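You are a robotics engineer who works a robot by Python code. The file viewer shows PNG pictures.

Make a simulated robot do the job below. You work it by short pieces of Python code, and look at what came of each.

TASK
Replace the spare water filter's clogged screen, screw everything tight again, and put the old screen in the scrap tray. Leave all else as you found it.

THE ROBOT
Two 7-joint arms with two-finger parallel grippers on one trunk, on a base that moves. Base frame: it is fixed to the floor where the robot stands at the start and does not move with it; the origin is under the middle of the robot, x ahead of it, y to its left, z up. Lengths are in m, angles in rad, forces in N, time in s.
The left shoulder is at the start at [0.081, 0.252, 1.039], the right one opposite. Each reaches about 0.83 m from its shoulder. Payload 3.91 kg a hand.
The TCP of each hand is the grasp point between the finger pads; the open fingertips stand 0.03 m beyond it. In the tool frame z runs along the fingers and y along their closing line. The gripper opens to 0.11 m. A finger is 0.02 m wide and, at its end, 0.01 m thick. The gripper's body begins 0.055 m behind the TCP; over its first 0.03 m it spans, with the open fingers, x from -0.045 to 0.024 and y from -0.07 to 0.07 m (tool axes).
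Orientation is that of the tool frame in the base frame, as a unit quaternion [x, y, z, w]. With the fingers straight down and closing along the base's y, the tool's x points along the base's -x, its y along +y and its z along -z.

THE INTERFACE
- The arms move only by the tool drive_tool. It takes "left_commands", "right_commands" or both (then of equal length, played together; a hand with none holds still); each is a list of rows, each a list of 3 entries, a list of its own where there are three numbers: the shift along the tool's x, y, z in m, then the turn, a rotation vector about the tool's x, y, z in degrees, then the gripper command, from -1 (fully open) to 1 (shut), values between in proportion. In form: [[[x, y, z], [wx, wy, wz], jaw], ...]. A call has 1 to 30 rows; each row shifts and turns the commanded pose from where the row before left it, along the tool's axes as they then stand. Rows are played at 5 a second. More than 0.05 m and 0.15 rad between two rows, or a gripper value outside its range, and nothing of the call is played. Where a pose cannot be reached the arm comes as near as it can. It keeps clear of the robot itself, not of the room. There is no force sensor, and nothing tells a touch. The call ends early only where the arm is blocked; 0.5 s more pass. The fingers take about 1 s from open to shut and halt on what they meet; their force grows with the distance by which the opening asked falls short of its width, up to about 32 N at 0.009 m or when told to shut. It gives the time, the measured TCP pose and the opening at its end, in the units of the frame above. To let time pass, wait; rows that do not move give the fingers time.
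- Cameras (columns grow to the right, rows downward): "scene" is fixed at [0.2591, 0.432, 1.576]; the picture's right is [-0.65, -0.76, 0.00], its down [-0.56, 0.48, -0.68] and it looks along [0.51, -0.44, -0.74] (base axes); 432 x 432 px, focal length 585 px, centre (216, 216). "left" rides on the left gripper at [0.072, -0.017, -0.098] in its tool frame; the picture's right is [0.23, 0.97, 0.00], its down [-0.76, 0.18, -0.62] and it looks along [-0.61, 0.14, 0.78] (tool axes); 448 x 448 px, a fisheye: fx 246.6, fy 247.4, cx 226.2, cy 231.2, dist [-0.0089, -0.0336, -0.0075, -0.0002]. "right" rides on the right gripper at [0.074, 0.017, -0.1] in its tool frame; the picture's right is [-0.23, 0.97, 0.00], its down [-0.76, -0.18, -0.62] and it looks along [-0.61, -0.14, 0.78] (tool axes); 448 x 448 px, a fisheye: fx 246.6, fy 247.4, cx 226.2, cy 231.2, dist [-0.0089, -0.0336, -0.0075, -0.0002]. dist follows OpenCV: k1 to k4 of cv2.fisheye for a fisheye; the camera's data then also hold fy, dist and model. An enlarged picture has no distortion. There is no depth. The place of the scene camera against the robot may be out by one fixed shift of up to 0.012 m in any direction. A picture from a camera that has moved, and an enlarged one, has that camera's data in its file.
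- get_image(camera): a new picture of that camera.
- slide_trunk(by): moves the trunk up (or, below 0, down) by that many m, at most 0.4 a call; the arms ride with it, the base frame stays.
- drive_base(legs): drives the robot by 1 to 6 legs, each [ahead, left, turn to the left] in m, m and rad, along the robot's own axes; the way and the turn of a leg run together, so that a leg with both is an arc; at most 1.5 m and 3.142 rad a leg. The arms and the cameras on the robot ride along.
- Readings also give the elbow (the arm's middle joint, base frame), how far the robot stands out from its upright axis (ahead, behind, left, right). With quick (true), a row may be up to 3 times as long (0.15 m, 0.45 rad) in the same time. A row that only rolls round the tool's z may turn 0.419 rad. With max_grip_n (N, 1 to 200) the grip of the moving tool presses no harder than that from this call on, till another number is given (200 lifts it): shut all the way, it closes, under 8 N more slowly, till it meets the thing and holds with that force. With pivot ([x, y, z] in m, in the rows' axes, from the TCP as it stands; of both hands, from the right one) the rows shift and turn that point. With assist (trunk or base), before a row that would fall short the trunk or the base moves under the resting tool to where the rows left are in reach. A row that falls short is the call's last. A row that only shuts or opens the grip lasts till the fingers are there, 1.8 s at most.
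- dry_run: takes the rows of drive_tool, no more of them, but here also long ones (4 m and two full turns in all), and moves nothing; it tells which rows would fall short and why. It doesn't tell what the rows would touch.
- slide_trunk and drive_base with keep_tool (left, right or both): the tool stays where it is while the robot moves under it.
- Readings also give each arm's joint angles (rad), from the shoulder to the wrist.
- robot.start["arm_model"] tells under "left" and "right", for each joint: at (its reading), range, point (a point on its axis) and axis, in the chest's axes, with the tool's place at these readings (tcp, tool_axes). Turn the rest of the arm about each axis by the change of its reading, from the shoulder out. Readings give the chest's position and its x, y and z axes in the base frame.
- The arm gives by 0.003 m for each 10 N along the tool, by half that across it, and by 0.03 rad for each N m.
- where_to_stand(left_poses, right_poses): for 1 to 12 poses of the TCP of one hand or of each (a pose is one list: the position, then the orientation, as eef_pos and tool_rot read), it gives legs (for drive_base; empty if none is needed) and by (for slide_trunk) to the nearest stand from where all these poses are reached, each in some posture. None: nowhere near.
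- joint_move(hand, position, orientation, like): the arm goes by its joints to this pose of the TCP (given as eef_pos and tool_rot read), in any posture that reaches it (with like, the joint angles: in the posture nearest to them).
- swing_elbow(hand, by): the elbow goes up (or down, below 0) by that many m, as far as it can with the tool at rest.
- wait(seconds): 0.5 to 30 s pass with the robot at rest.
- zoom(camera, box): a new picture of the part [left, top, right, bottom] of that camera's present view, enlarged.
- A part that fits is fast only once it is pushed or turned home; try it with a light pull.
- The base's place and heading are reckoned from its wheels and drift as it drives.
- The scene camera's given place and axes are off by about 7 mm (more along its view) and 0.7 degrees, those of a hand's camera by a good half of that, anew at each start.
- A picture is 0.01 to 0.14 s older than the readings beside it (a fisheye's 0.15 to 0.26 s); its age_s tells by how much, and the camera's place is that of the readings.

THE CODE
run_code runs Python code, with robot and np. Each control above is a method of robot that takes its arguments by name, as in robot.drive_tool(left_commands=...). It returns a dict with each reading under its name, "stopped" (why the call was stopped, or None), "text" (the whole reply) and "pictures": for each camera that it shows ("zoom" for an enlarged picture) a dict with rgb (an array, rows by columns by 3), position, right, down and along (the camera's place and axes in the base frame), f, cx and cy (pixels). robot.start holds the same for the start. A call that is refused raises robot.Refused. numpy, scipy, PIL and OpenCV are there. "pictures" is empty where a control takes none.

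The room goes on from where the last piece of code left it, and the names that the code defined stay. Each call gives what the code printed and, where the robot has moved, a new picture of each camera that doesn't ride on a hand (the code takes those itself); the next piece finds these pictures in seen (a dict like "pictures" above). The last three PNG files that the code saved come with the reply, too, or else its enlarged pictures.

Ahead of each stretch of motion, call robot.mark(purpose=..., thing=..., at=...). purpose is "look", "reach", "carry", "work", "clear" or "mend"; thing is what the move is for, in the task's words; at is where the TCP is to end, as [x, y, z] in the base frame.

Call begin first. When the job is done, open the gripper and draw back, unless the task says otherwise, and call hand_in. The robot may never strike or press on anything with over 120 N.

Request:
begin()

```text
The code runs in /workdir/runs/start0.
time: 0.0
left_eef_pos: [0.3661, -0.0043, 0.9675]
left_tool_rot: [0.001, 1.0, 0.0, 0.0]
left_width: 0.1101
left_joint angles: [2.073, 0.136, -1.115, 1.984, 1.677, -2.011, 1.854]
left_elbow: [0.4154, 0.2681, 1.0238]
right_eef_pos: [0.3194, -0.3535, 0.9831]
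right_tool_rot: [0.0, 1.0, -0.002, 0.002]
right_width: 0.1101
right_joint angles: [1.735, 1.395, -0.571, 2.396, 1.97, -2.011, 1.052]
right_elbow: [0.1592, -0.5767, 1.0313]
trunk travel left (down, up): [-0.3, 0.214]
robot x, y, heading: [-0.0016, 0.0012, -0.001]
stands out: [0.473, 0.316, 0.343, 0.65]
chest position: [0.0643, -0.0002, 1.0496]
chest axes: [[0.8328, 0.0, -0.5536], [0.0, 1.0, 0.0], [0.5536, 0.0, 0.8328]]
at 0 s; pictures: scene
```

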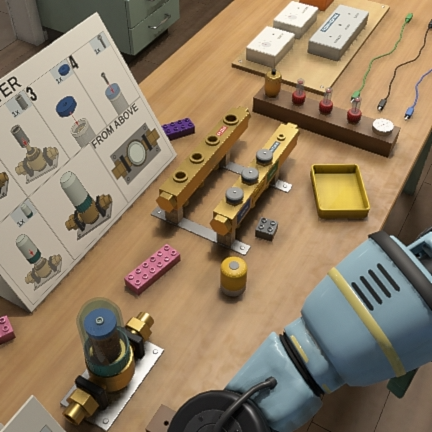

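```python
from PIL import Image
import json
print({k:v for k,v in robot.start.items() if k not in('pictures',)})
def save(p,name):
    Image.fromarray(np.asarray(p['rgb']).astype('uint8')).save(name)
def meta(p): return {k:v for k,v in p.items() if k!='rgb'}
l=robot.get_image(camera='left'); r=robot.get_image(camera='right')
print(l['text']); print(meta(l['pictures']['left'])); print(meta(r['pictures']['right']))
save(l['pictures']['left'],'l.png'); save(r['pictures']['right'],'r.png')
z=robot.zoom(camera='scene',box=[0,0,200,200]); save(z['pictures']['zoom'],'z.png'); print(meta(z['pictures']['zoom']), z['pictures']['zoom']['rgb'].shape)
```

```text
{'stopped': None, 'text': 'time: 0.0\nleft_eef_pos: [0.3661, -0.0043, 0.9675]\nleft_tool_rot: [0.001, 1.0, 0.0, 0.0]\nleft_width: 0.1101\nleft_joint angles: [2.073, 0.136, -1.115, 1.984, 1.677, -2.011, 1.854]\nleft_elbow: [0.4154, 0.2681, 1.0238]\nright_eef_pos: [0.3194, -0.3535, 0.9831]\nright_tool_rot: [0.0, 1.0, -0.002, 0.002]\nright_width: 0.1101\nright_joint angles: [1.735, 1.395, -0.571, 2.396, 1.97, -2.011, 1.052]\nright_elbow: [0.1592, -0.5767, 1.0313]\ntrunk travel left (down, up): [-0.3, 0.214]\nrobot x, y, heading: [-0.0016, 0.0012, -0.001]\nstands out: [0.473, 0.316, 0.343, 0.65]\nchest position: [0.0643, -0.0002, 1.0496]\nchest axes: [[0.8328, 0.0, -0.5536], [0.0, 1.0, 0.0], [0.5536, 0.0, 0.8328]]', 'time': 0.0, 'left_eef_pos': [0.3661, -0.0043, 0.9675], 'left_tool_rot': [0.001, 1.0, 0.0, 0.0], 'left_width': 0.1101, 'left_joint angles': [2.073, 0.136, -1.115, 1.984, 1.677, -2.011, 1.854], 'left_elbow': [0.4154, 0.2681, 1.0238], 'right_eef_pos': [0.3194, -0.3535, 0.9831], 'right_tool_rot': [0.0, 1.0, -0.002, 0.002], 'right_width': 0.1101, 'right_joint angles': [1.735, 1.395, -0.571, 2.396, 1.97, -2.011, 1.052],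 'right_elbow': [0.1592, -0.5767, 1.0313], 'trunk travel left (down, up)': [-0.3, 0.214], 'robot x, y, heading': [-0.0016, 0.0012, -0.001], 'stands out': [0.473, 0.316, 0.343, 0.65], 'chest position': [0.0643, -0.0002, 1.0496], 'chest axes': [[0.8328, 0.0, -0.5536], [0.0, 1.0, 0.0], [0.5536, 0.0, 0.8328]], 'arm_model': {'left': {'at': [2.07275, 0.13631, -1.11579, 1.98479, 1.67639, -2.0101, 1.85302], 'range': [[-1.15192, 2.96706], [-0.40143, 2.56563], [-2.56563, 2.56563], [0.03491, 2.51327], [-2.86234, 2.86234], [-2.00713, 2.00713], [-3.00197, 3.00197]], 'point': [[0.02, 0.182, 0.0], [0.02, 0.252, 0.0], [0.1067, 0.2656, 0.0476], [0.3059, 0.2705, 0.172], [0.2848, 0.1781, 0.2115], [0.1918, -0.0036, 0.2564], [0.2222, -0.0035, 0.2106]], 'axis': [[0.0, -1.0, 0.0], [-0.4812, 0.0, 0.8766], [-0.8685, -0.1359, -0.4767], [0.4846, -0.4354, -0.7587], [0.445, 0.8694, -0.2147], [-0.8, 0.2782, -0.5316], [-0.5535, -0.0002, 0.8329]], 'slides': [False, False, False, False, False, False, False], 'tcp': [0.297, -0.0035, 0.0981], 'tool_axes': [[-0.8329, -0.0004, -0.5535], [-0.0004, 1.0, -0.0001], [0.5535, 0.0002, -0.8329]]}, 'right': {'at': [1.73503, 1.39417, -0.57142, 2.39599, 1.96978, -2.0101, 1.05331], 'range': [[-1.15192, 2.96706], [-0.40143, 2.56563], [-2.56563, 2.56563], [0.03491, 2.51327], [-2.86234, 2.86234], [-2.00713, 2.00713], [-3.00197, 3.00197]], 'point': [[0.02, -0.182, 0.0], [0.02, -0.252, 0.0], [0.0373, -0.3503, 0.0029], [0.0893, -0.5768, 0.0371], [0.1147, -0.5173, 0.1169], [0.1431, -0.3527, 0.2424], [0.1737, -0.3528, 0.1967]], 'axis': [[0.0, -1.0, 0.0], [0.1635, 0.0, -0.9865], [0.1733, -0.9844, 0.0287], [-0.9053, -0.1478, 0.3982], [0.1357, 0.7877, 0.6009], [0.7225, -0.4937, 0.484], [0.5558, -0.0015, -0.8313]], 'slides': [False, False, False, False, False, False, False], 'tcp':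 [0.2487, -0.353, 0.0845], 'tool_axes': [[-0.8313, -0.0012, -0.5558], [-0.0002, 1.0, -0.0019], [0.5558, -0.0015, -0.8313]]}}}
taken
{'position': array([ 0.2928, -0.019 ,  1.0667]), 'right': array([-0.2279,  0.9737, -0.0011]), 'down': array([0.7623, 0.1791, 0.6219]), 'along': array([ 0.6057,  0.1409, -0.7831]), 'f': 246.6, 'cx': 226.2, 'cy': 231.2, 'fy': 247.4, 'dist': array([-0.0089, -0.0336, -0.0075, -0.0002]), 'model': 'fisheye', 'age_s': 0.222}
{'position': array([ 0.2427, -0.3346,  1.0837]), 'right': array([ 0.2245,  0.9744, -0.002 ]), 'down': array([ 0.7606, -0.174 ,  0.6253]), 'along': array([ 0.6091, -0.1419, -0.7803]), 'f': 246.6, 'cx': 226.2, 'cy': 231.2, 'fy': 247.4, 'dist': array([-0.0089, -0.0336, -0.0075, -0.0002]), 'model': 'fisheye', 'age_s': 0.19}
{'position': array([0.2591, 0.432 , 1.576 ]), 'right': array([-0.6492, -0.7606,  0.    ]), 'down': array([-0.5611,  0.4789, -0.6752]), 'along': array([ 0.5136, -0.4383, -0.7376]), 'f': 1263.2, 'cx': 466.6, 'cy': 466.6, 'age_s': 0.06} (432, 432, 3)
at 0 s; pictures: l.png, r.png, z.png
```

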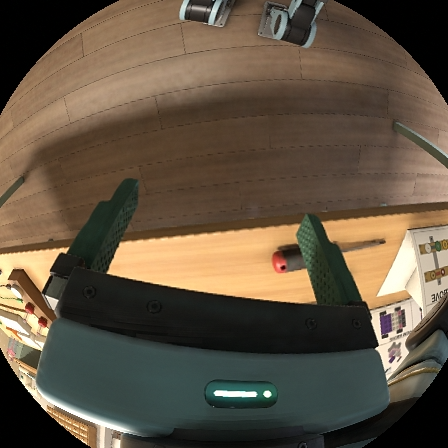

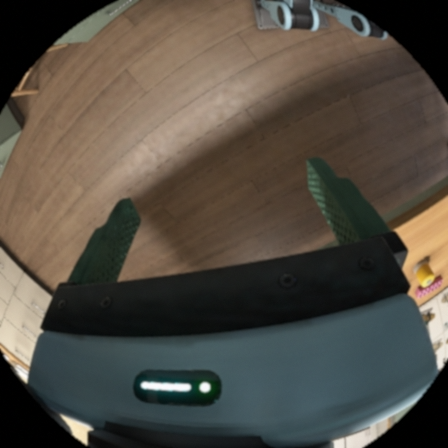

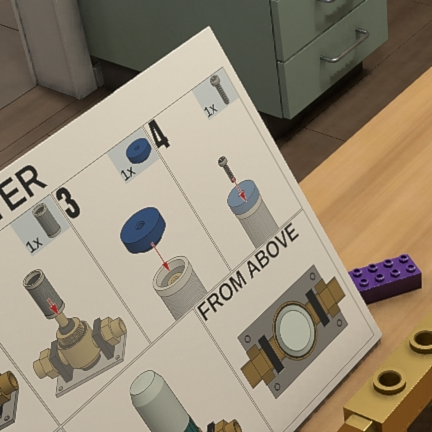

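```python
def zm(cam,box,name,size=900):
    z=robot.zoom(camera=cam,box=box)['pictures']['zoom']
    Image.fromarray(np.asarray(z['rgb']).astype('uint8')).resize((size,size),Image.LANCZOS).save(name)
    return z
z1=zm('scene',[0,140,130,270],'a.png')
z2=zm('scene',[45,290,185,430],'b.png')
z3=zm('scene',[0,30,130,160],'c.png')
```

```text
at 0 s; pictures: a.png, b.png, c.png
```

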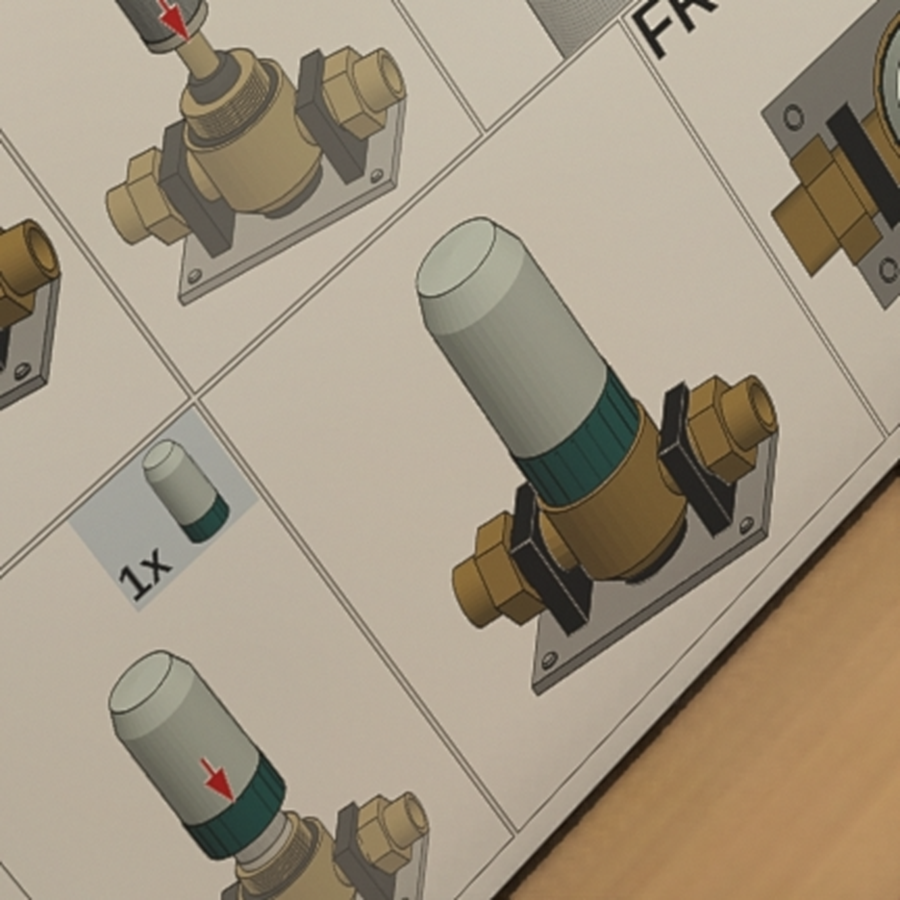

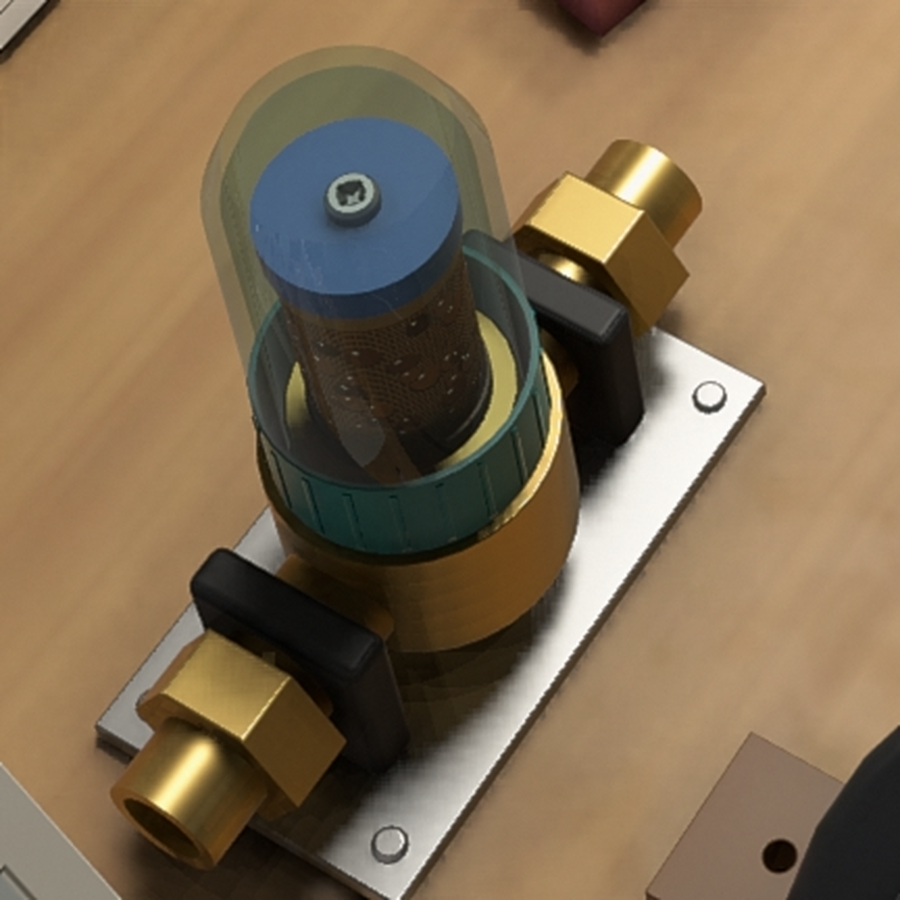

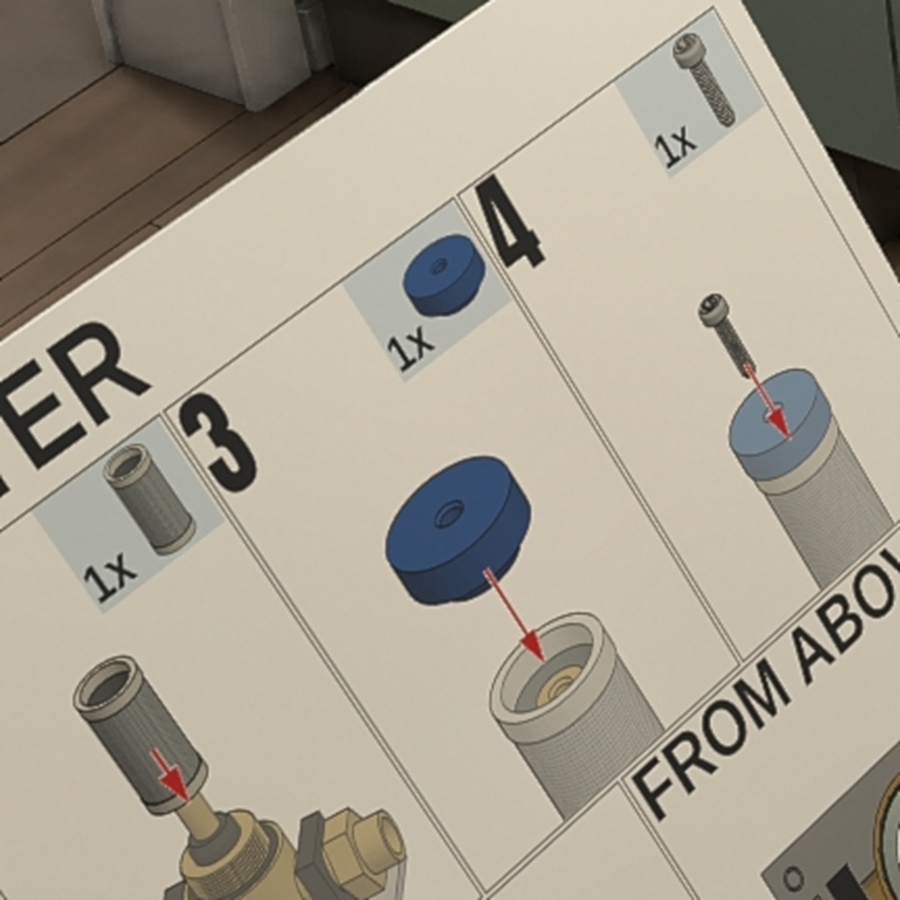

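```python
z1=zm('scene',[85,305,115,335],'a.png')
z2=zm('left',[250,180,448,378],'b.png')
z3=zm('scene',[130,330,232,432],'c.png')
```

```text
at 0 s; pictures: a.png, b.png, c.png
```

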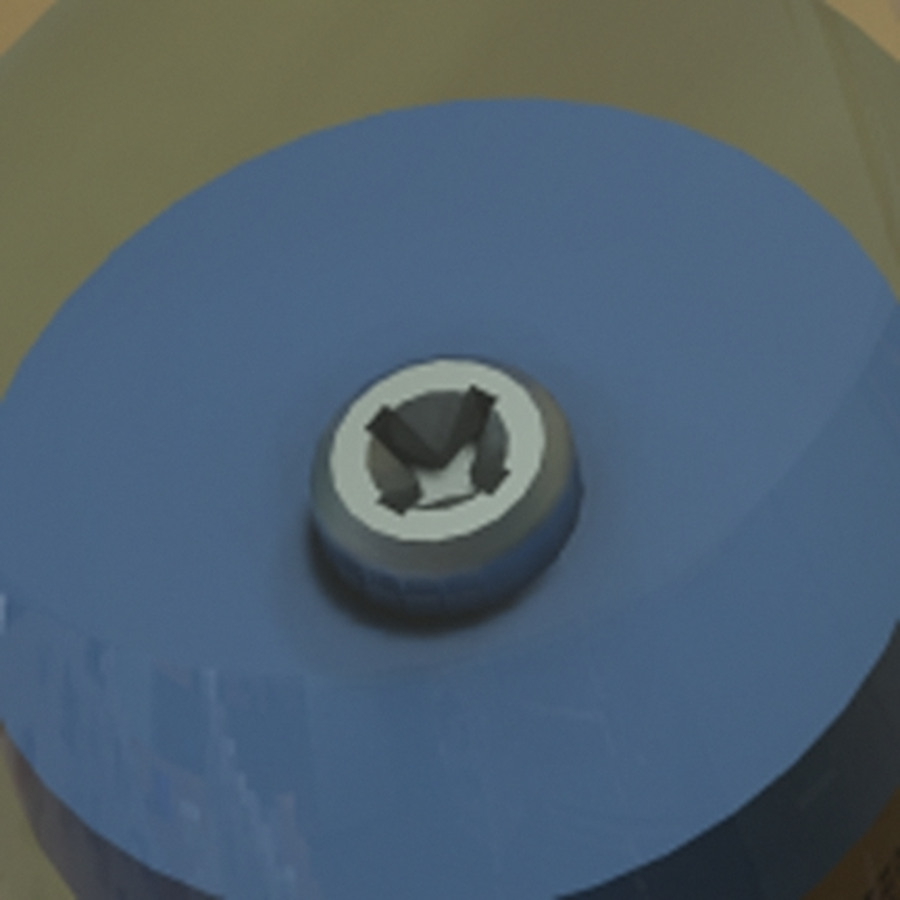

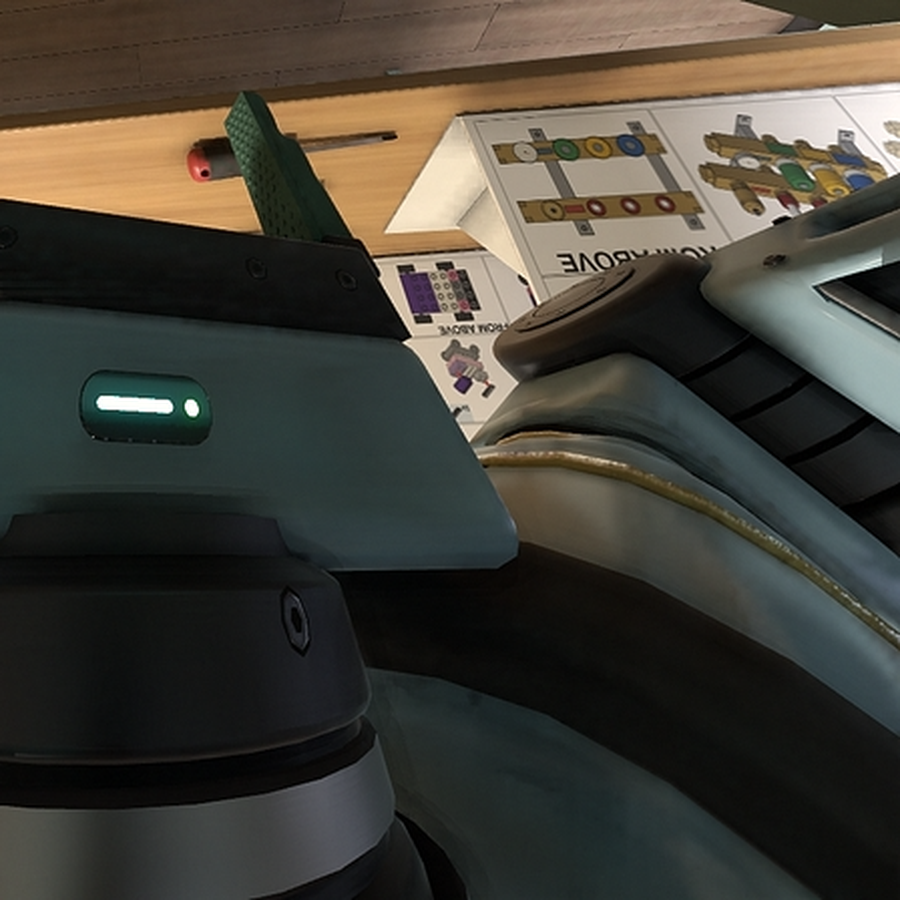

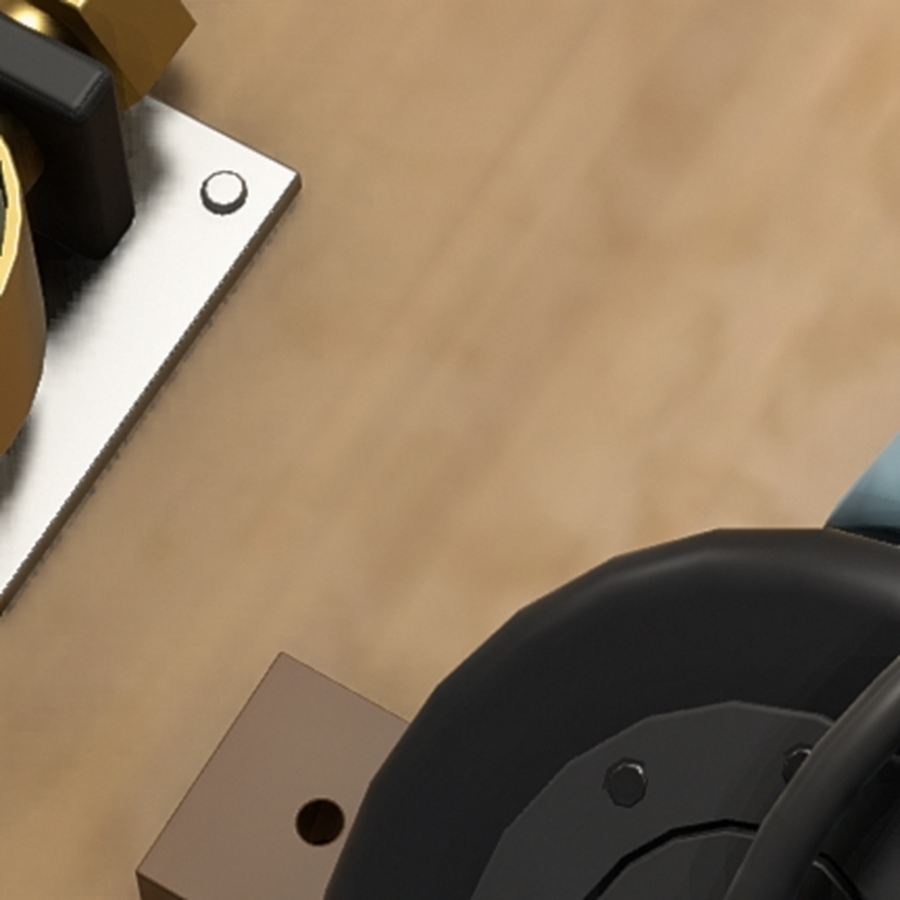

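```python
import cv2
from scipy.spatial.transform import Rotation as Rot
np.set_printoptions(precision=4,suppress=True)
def ray(p,u,v):
    if p.get('model')=='fisheye':
        K=np.array([[p['f'],0,p['cx']],[0,p['fy'],p['cy']],[0,0,1.]])
        xd=(u-p['cx'])/p['f']; yd=(v-p['cy'])/p['fy']; td=np.hypot(xd,yd); k=p['dist']; th=td
        for _ in range(30):
            g=th*(1+k[0]*th**2+k[1]*th**4+k[2]*th**6+k[3]*th**8)-td
            dg=1+3*k[0]*th**2+5*k[1]*th**4+7*k[2]*th**6+9*k[3]*th**8
            th-=g/dg
        c=np.array([np.sin(th)*xd/max(td,1e-9),np.sin(th)*yd/max(td,1e-9),np.cos(th)])
    else:
        c=np.array([(u-p['cx'])/p['f'],(v-p['cy'])/p.get('fy',p['f']),1.])
    d=c[0]*np.array(p['right'])+c[1]*np.array(p['down'])+c[2]*np.array(p['along'])
    return np.array(p['position']),d/np.linalg.norm(d)
def proj(p,X):
    d=np.array(X)-np.array(p['position']); c=np.array([d@np.array(p['right']),d@np.array(p['down']),d@np.array(p['along'])])
    if p.get('model')=='fisheye':
        r=np.hypot(c[0],c[1]); th=np.arctan2(r,c[2]); k=p['dist']
        td=th*(1+k[0]*th**2+k[1]*th**4+k[2]*th**6+k[3]*th**8)
        return np.array([p['cx']+p['f']*td*c[0]/r,p['cy']+p['fy']*td*c[1]/r])
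    return np.array([p['cx']+p['f']*c[0]/c[2],p['cy']+p.get('fy',p['f'])*c[1]/c[2]])
def onz(p,u,v,z):
    o,d=ray(p,u,v); return o+d*(z-o[2])/d[2]
def tri(*rays):
    A=np.zeros((3,3)); b=np.zeros(3)
    for o,d in rays:
        M=np.eye(3)-np.outer(d,d); A+=M; b+=M@o
    X=np.linalg.solve(A,b)
    return X,[float(np.linalg.norm(np.cross(X-o,d))) for o,d in rays]
def zp(z,u,v,size=900):
    s=z['rgb'].shape[1]/size
    return (u+.5)*s-.5,(v+.5)*s-.5
def zray(z,u,v,size=900): return ray(z,*zp(z,u,v,size))
def zon(z,u,v,h,size=900): return onz(z,*zp(z,u,v,size),h)
S0=robot.get_image(camera='scene')['pictures']['scene']
zl=zm('left',[0,240,110,350],'a.png')
zr=zm('right',[368,220,448,300],'b.png')
zs=zm('scene',[232,40,432,240],'c.png')
for z in (zl,zr,zs): print(meta(z), z['rgb'].shape)
```

```text
{'position': array([ 0.2928, -0.019 ,  1.0667]), 'right': array([-0.2279,  0.9737, -0.0011]), 'down': array([0.7623, 0.1791, 0.6219]), 'along': array([ 0.6057,  0.1409, -0.7831]), 'f': 212.7, 'cx': 456.1, 'cy': -8.5, 'age_s': 0.222} (448, 448, 3)
{'position': array([ 0.2427, -0.3346,  1.0837]), 'right': array([ 0.2245,  0.9744, -0.002 ]), 'down': array([ 0.7606, -0.174 ,  0.6253]), 'along': array([ 0.6091, -0.1419, -0.7803]), 'f': 561.3, 'cx': -367.5, 'cy': 116.9, 'age_s': 0.19} (448, 448, 3)
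{'position': array([0.2591, 0.432 , 1.576 ]), 'right': array([-0.6492, -0.7606,  0.    ]), 'down': array([-0.5611,  0.4789, -0.6752]), 'along': array([ 0.5136, -0.4383, -0.7376]), 'f': 1263.2, 'cx': -34.6, 'cy': 380.2, 'age_s': 0.06} (432, 432, 3)
at 0 s; pictures: a.png, b.png, c.png
```

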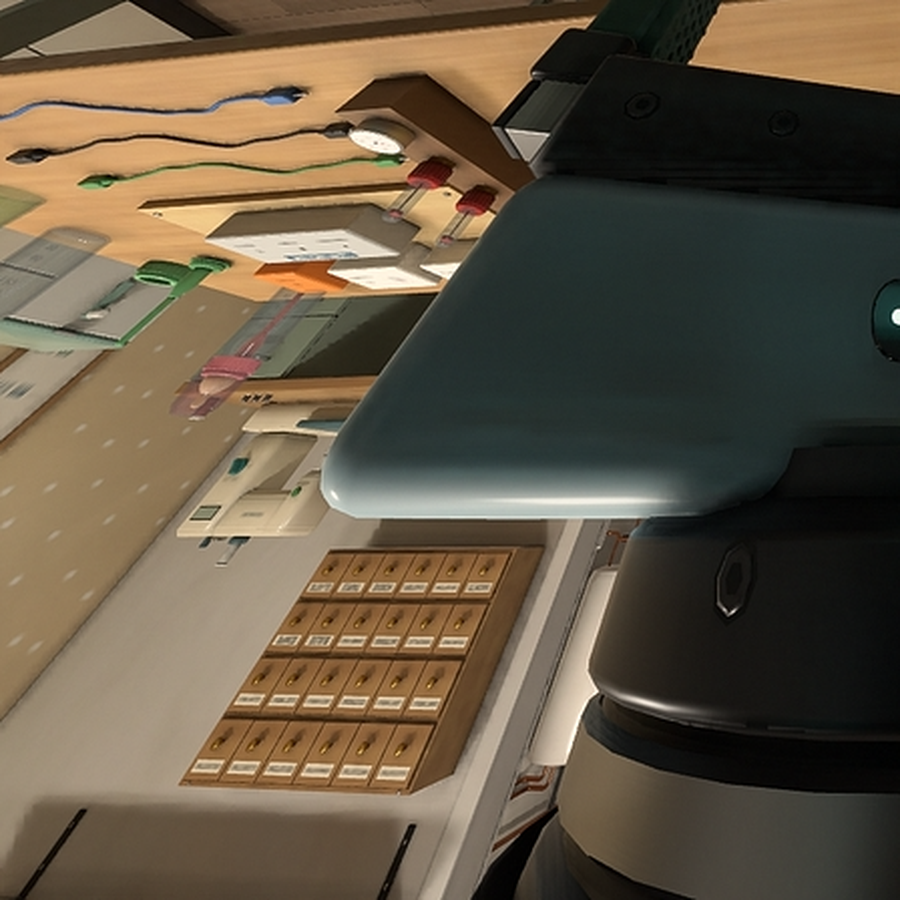

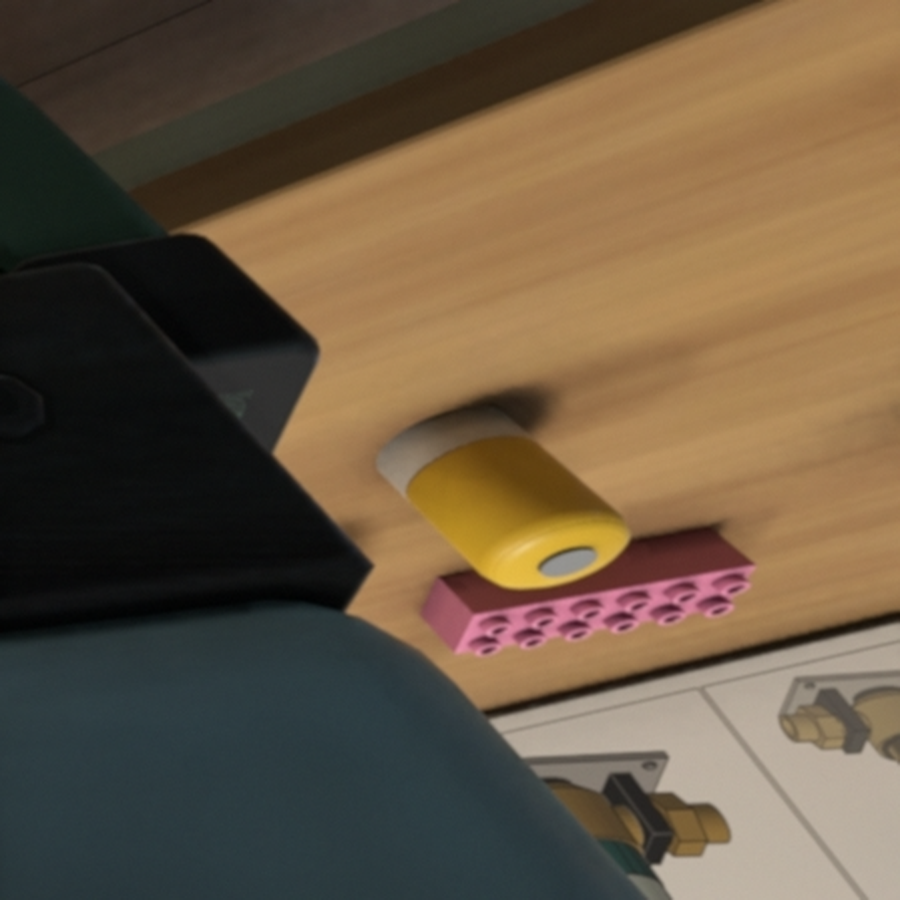

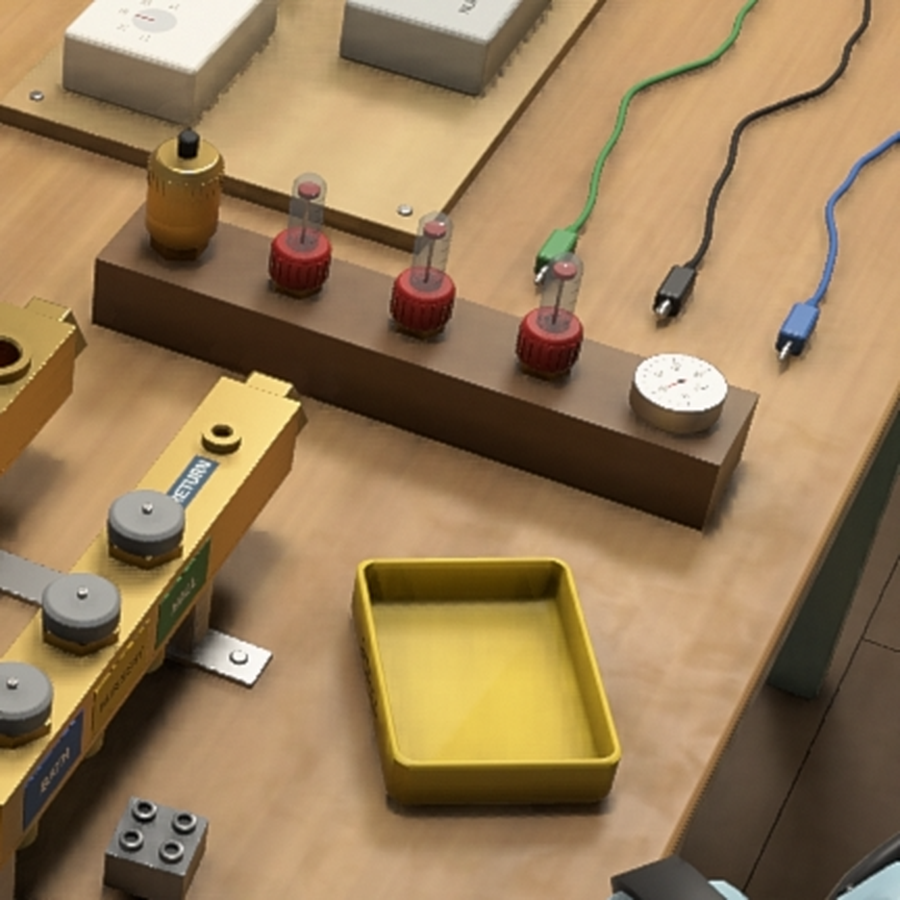

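```python
print(tri(zray(zl,377,136),zray(zs,681,381)))  # gauge
print(tri(zray(zl,335,109),zray(zs,757,393)))  # block top corner
print(tri(zray(zl,372,79),zray(zs,746,446)))  # block bottom corner
print(tri(zray(zl,426,75),zray(zs,702,527)))  # block bottom corner
zy=zm('scene',[120,230,260,370],'a.png')
zt=zm('scene',[300,160,380,240],'b.png')
```

```text
(array([ 0.7341, -0.4052,  0.8541]), [0.001787149742955172, 0.0017871497429552484])
(array([ 0.7128, -0.4341,  0.8453]), [0.001879597993216651, 0.0018795979932164884])
(array([ 0.7126, -0.4357,  0.8136]), [0.0005326692050932268, 0.0005326692050929197])
(array([ 0.6904, -0.3786,  0.8154]), [0.0026342017814808966, 0.0026342017814810843])
at 0 s; pictures: a.png, b.png
```

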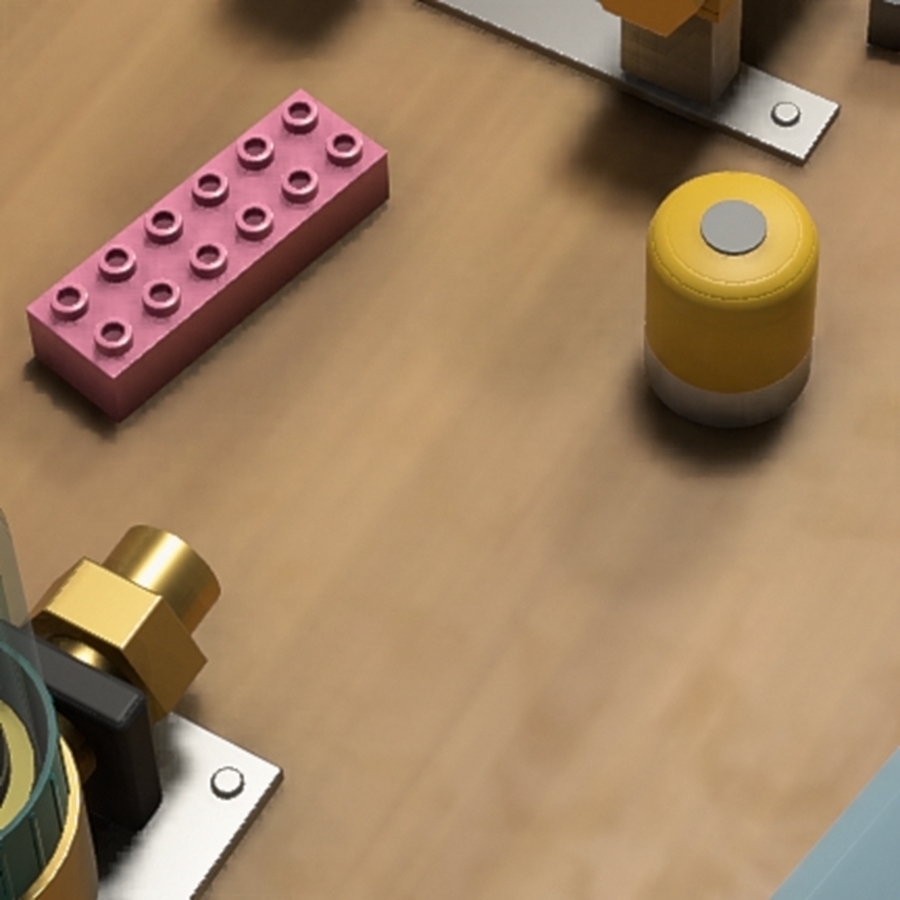

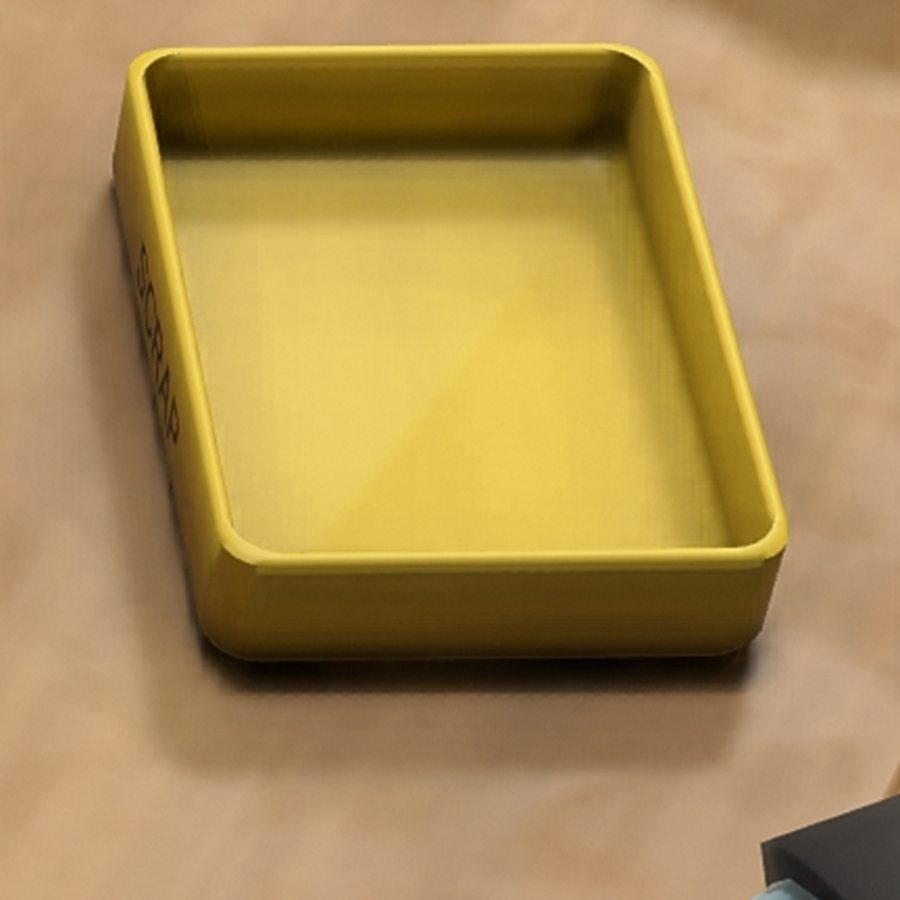

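```python
print(tri(zray(zr,567,562),zray(zy,733,226)))
print(tri(zray(zr,753,566),zray(zy,112,377)))
print(tri(zray(zr,718,527),zray(zy,118,422)))
print(tri(zray(zr,470,612),zray(zy,388,153)))
T=0.815
for n,uv in dict(tray=(340,193),plateA=(164,350),plateB=(107,430),plateC=(60,403),blockcorner=(162,404),edge1=(432,125),edge2=(380,230),card1=(175,157),card2=(28,313),card3=(33,395),pink=(5,330)).items():
    print(n,onz(S0,*uv,T))
L0=l['pictures']['left']; R0=r['pictures']['right']
for n,uv in dict(sd_butt=(274,262),sd_tip=(385,241),edge=(200,232),edge2=(400,213),edge3=(20,252),cardA=(408,231),cardB=(378,296)).items():
    print(n,onz(L0,*uv,T+ (0.012 if 'sd' in n else 0)))
```

```text
(array([0.6753, 0.04  , 0.8417]), [0.0032056505033634442, 0.0032056505033633666])
(array([0.7604, 0.1709, 0.8059]), [0.0029533698760902567, 0.002953369876090358])
(array([0.7586, 0.1724, 0.7888]), [0.00244186303240316, 0.0024418630324033164])
(array([0.7727, 0.0735, 0.8052]), [0.0031790360313771935, 0.0031790360313772494])
tray [ 0.6851 -0.2299  0.815 ]
plateA [0.6367 0.2095 0.815 ]
plateB [0.5909 0.3383 0.815 ]
plateC [0.664  0.3663 0.815 ]
blockcorner [0.5725 0.2613 0.815 ]
edge1 [ 0.6936 -0.523   0.815 ]
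edge2 [ 0.5803 -0.2143  0.815 ]
card1 [ 0.959  -0.0605  0.815 ]
card2 [0.8227 0.3296 0.815 ]
card3 [0.6983 0.3887 0.815 ]
pink [0.8181 0.3703 0.815 ]
sd_butt [0.5165 0.1021 0.827 ]
sd_tip [0.4414 0.264  0.827 ]
edge [ 0.4966 -0.0069  0.815 ]
edge2 [0.394  0.2722 0.815 ]
edge3 [ 0.6342 -0.3654  0.815 ]
cardA [0.4187 0.3171 0.815 ]
cardB [0.5825 0.3736 0.815 ]
at 0 s; pictures: none, as the robot has not moved
```

```python
za=zm('left',[150,0,350,200],'a.png')
zb=zm('left',[260,200,400,340],'b.png')
def Rdown(yaw):  # fingers down, camera side toward -x rotated by yaw
    return Rot.from_euler('z',yaw,degrees=True)*Rot.from_quat([0,1,0,0])
def pose(p,R): return list(map(float,p))+list(map(float,R.as_quat()))
for poses in ([pose([0.66,0.29,1.15],Rdown(40)),pose([0.66,0.29,0.9],Rdown(40)),pose([0.69,-0.23,0.85],Rdown(20)),pose([0.56,0.22,0.83],Rdown(20))],):
    print(robot.where_to_stand(right_poses=poses)['text'])
    print(robot.where_to_stand(left_poses=poses)['text'])
```

```text
legs: [[0.15, 0.225, 0.0], [0.0, 0.0, 0.262]]
by: 0.1
legs: [[0.225, -0.15, 0.0]]
by: 0.0
at 0 s; pictures: scene, a.png, b.png
```

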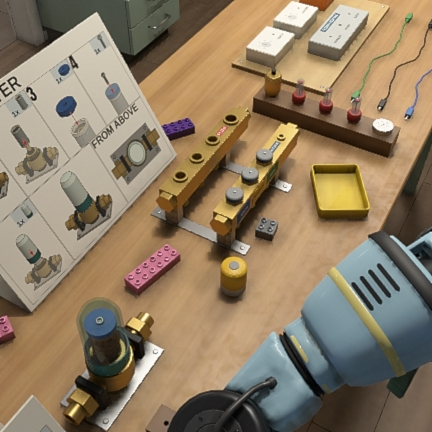

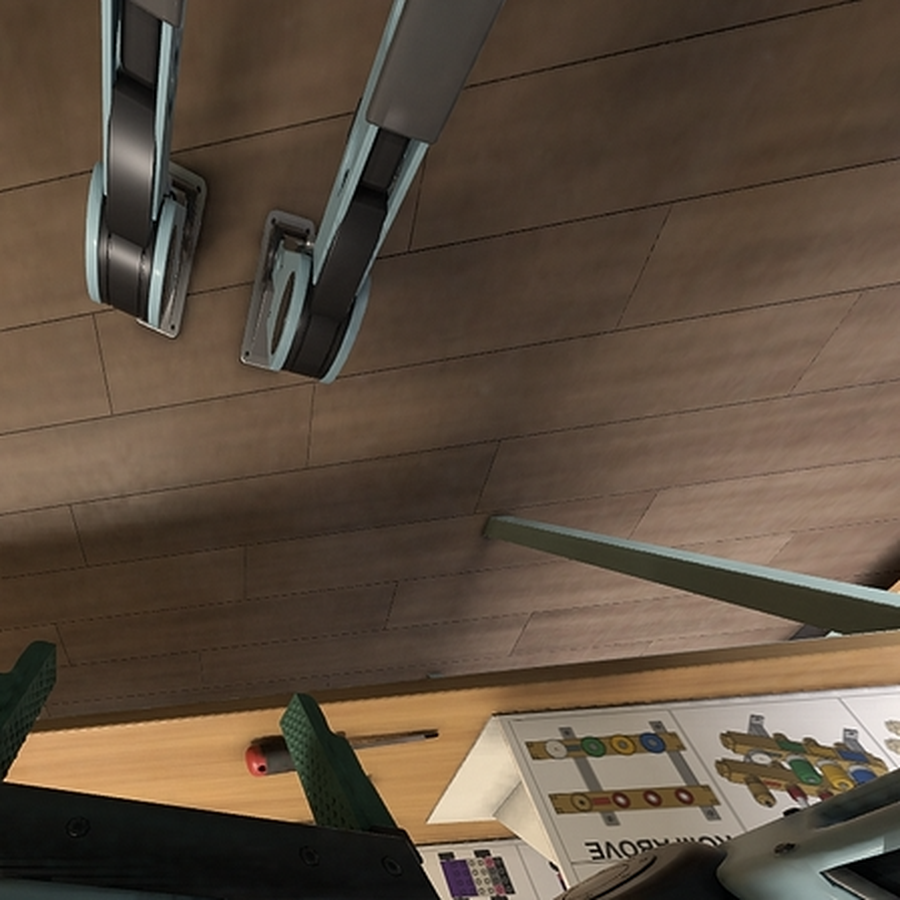

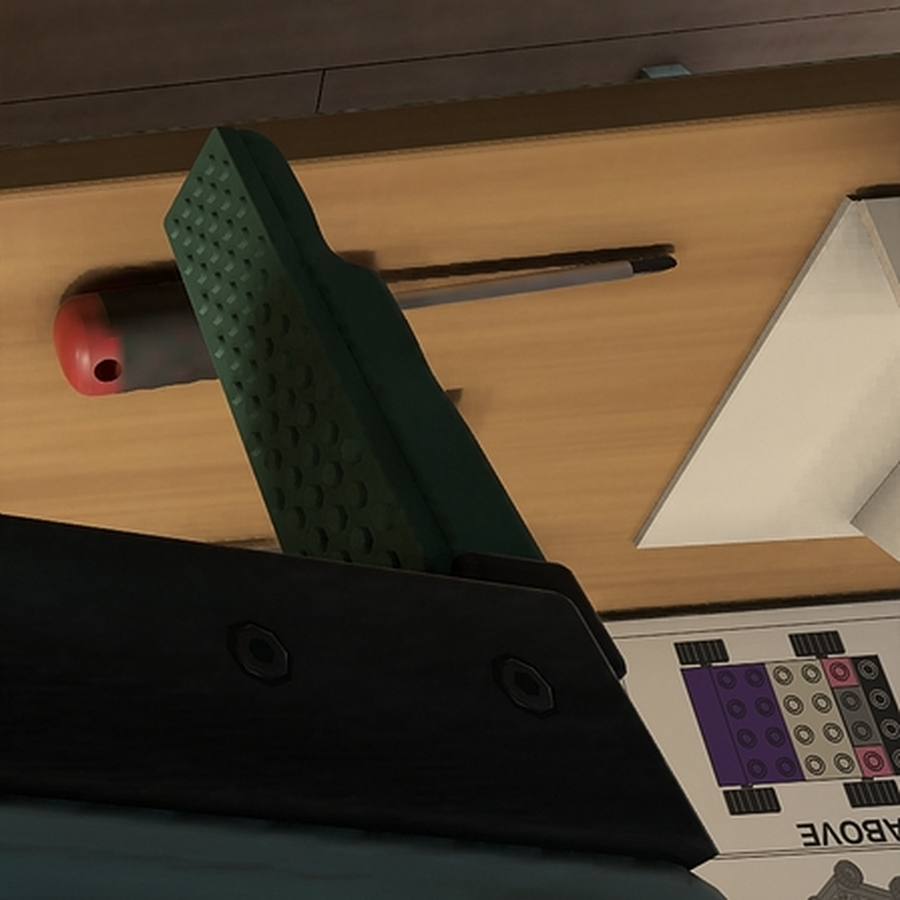

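```python
def show(o):
    print(o['stopped'])
    for k in ('time','left_eef_pos','left_tool_rot','left_width','left_joint angles','left_elbow','right_eef_pos','right_tool_rot','right_width','right_joint angles','right_elbow','trunk travel left (down, up)','robot x, y, heading','stands out','chest position','chest axes'):
        if k in o: print(k,o[k])
robot.mark(purpose='reach',thing='water filter',at=[0.366,-0.004,1.15])
o=robot.slide_trunk(by=0.18); show(o)
L1=robot.get_image(camera='left')['pictures']['left']; R1=robot.get_image(camera='right')['pictures']['right']
S1=robot.get_image(camera='scene')['pictures']['scene']
print(meta(S1))
save(L1,'l.png'); save(R1,'r.png')
```

```text
None
time 2.7
left_eef_pos [0.366, -0.0037, 1.1454]
left_tool_rot [0.0, 1.0, 0.001, -0.001]
left_width 0.1101
left_joint angles [1.796, 0.175, -1.18, 1.843, 1.632, -1.953, 1.672]
left_elbow [0.3641, 0.28, 1.2197]
right_eef_pos [0.32, -0.3534, 1.1606]
right_tool_rot [-0.001, 1.0, -0.002, 0.0]
right_width 0.1101
right_joint angles [1.543, 1.293, -0.771, 2.255, 1.845, -2.016, 0.99]
right_elbow [0.1445, -0.5668, 1.2109]
trunk travel left (down, up) [-0.48, 0.034]
robot x, y, heading [-0.0015, 0.0012, -0.001]
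stands out [0.436, 0.28, 0.347, 0.642]
chest position [0.012, 0.0003, 1.2284]
chest axes [[0.9631, 0.0001, -0.2692], [0.0, 1.0, 0.0001], [0.2692, -0.0001, 0.9631]]
{'position': array([0.2591, 0.432 , 1.576 ]), 'right': array([-0.6492, -0.7606,  0.    ]), 'down': array([-0.5611,  0.4789, -0.6752]), 'along': array([ 0.5136, -0.4383, -0.7376]), 'f': 584.8, 'cx': 216.0, 'cy': 216.0, 'age_s': 0.039}
at 3 s; pictures: scene, l.png, r.png
```

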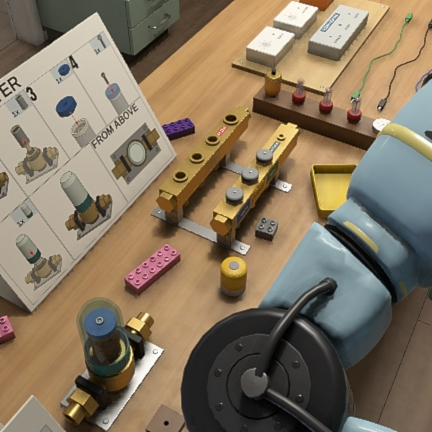

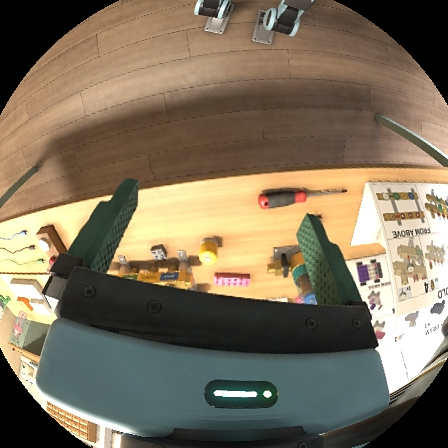

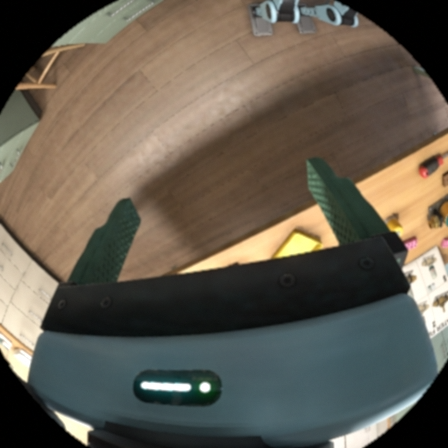

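```python
za=zm('left',[230,160,390,320],'a.png')
zb=zm('right',[380,130,448,260],'b.png')
zc=zm('left',[350,160,448,380],'c.png')
for z in (za,zb,zc): print(meta(z), z['rgb'].shape)
```

```text
{'position': array([ 0.2947, -0.0191,  1.2452]), 'right': array([-0.228 ,  0.9736,  0.0011]), 'down': array([0.7618, 0.1777, 0.6229]), 'along': array([ 0.6064,  0.1429, -0.7823]), 'f': 535.6, 'cx': -8.4, 'cy': 196.8, 'age_s': 0.234} (448, 448, 3)
{'position': array([ 0.2454, -0.3355,  1.2617]), 'right': array([0.2254, 0.9743, 0.0001]), 'down': array([ 0.763 , -0.1765,  0.6218]), 'along': array([ 0.6058, -0.1401, -0.7832]), 'f': 495.1, 'cx': -353.4, 'cy': 359.7, 'age_s': 0.202} (448, 448, 3)
{'position': array([ 0.2947, -0.0191,  1.2452]), 'right': array([-0.228 ,  0.9736,  0.0011]), 'down': array([0.7618, 0.1777, 0.6229]), 'along': array([ 0.6064,  0.1429, -0.7823]), 'f': 171.5, 'cx': 79.9, 'cy': 79.9, 'age_s': 0.234} (448, 448, 3)
at 3 s; pictures: a.png, b.png, c.png
```

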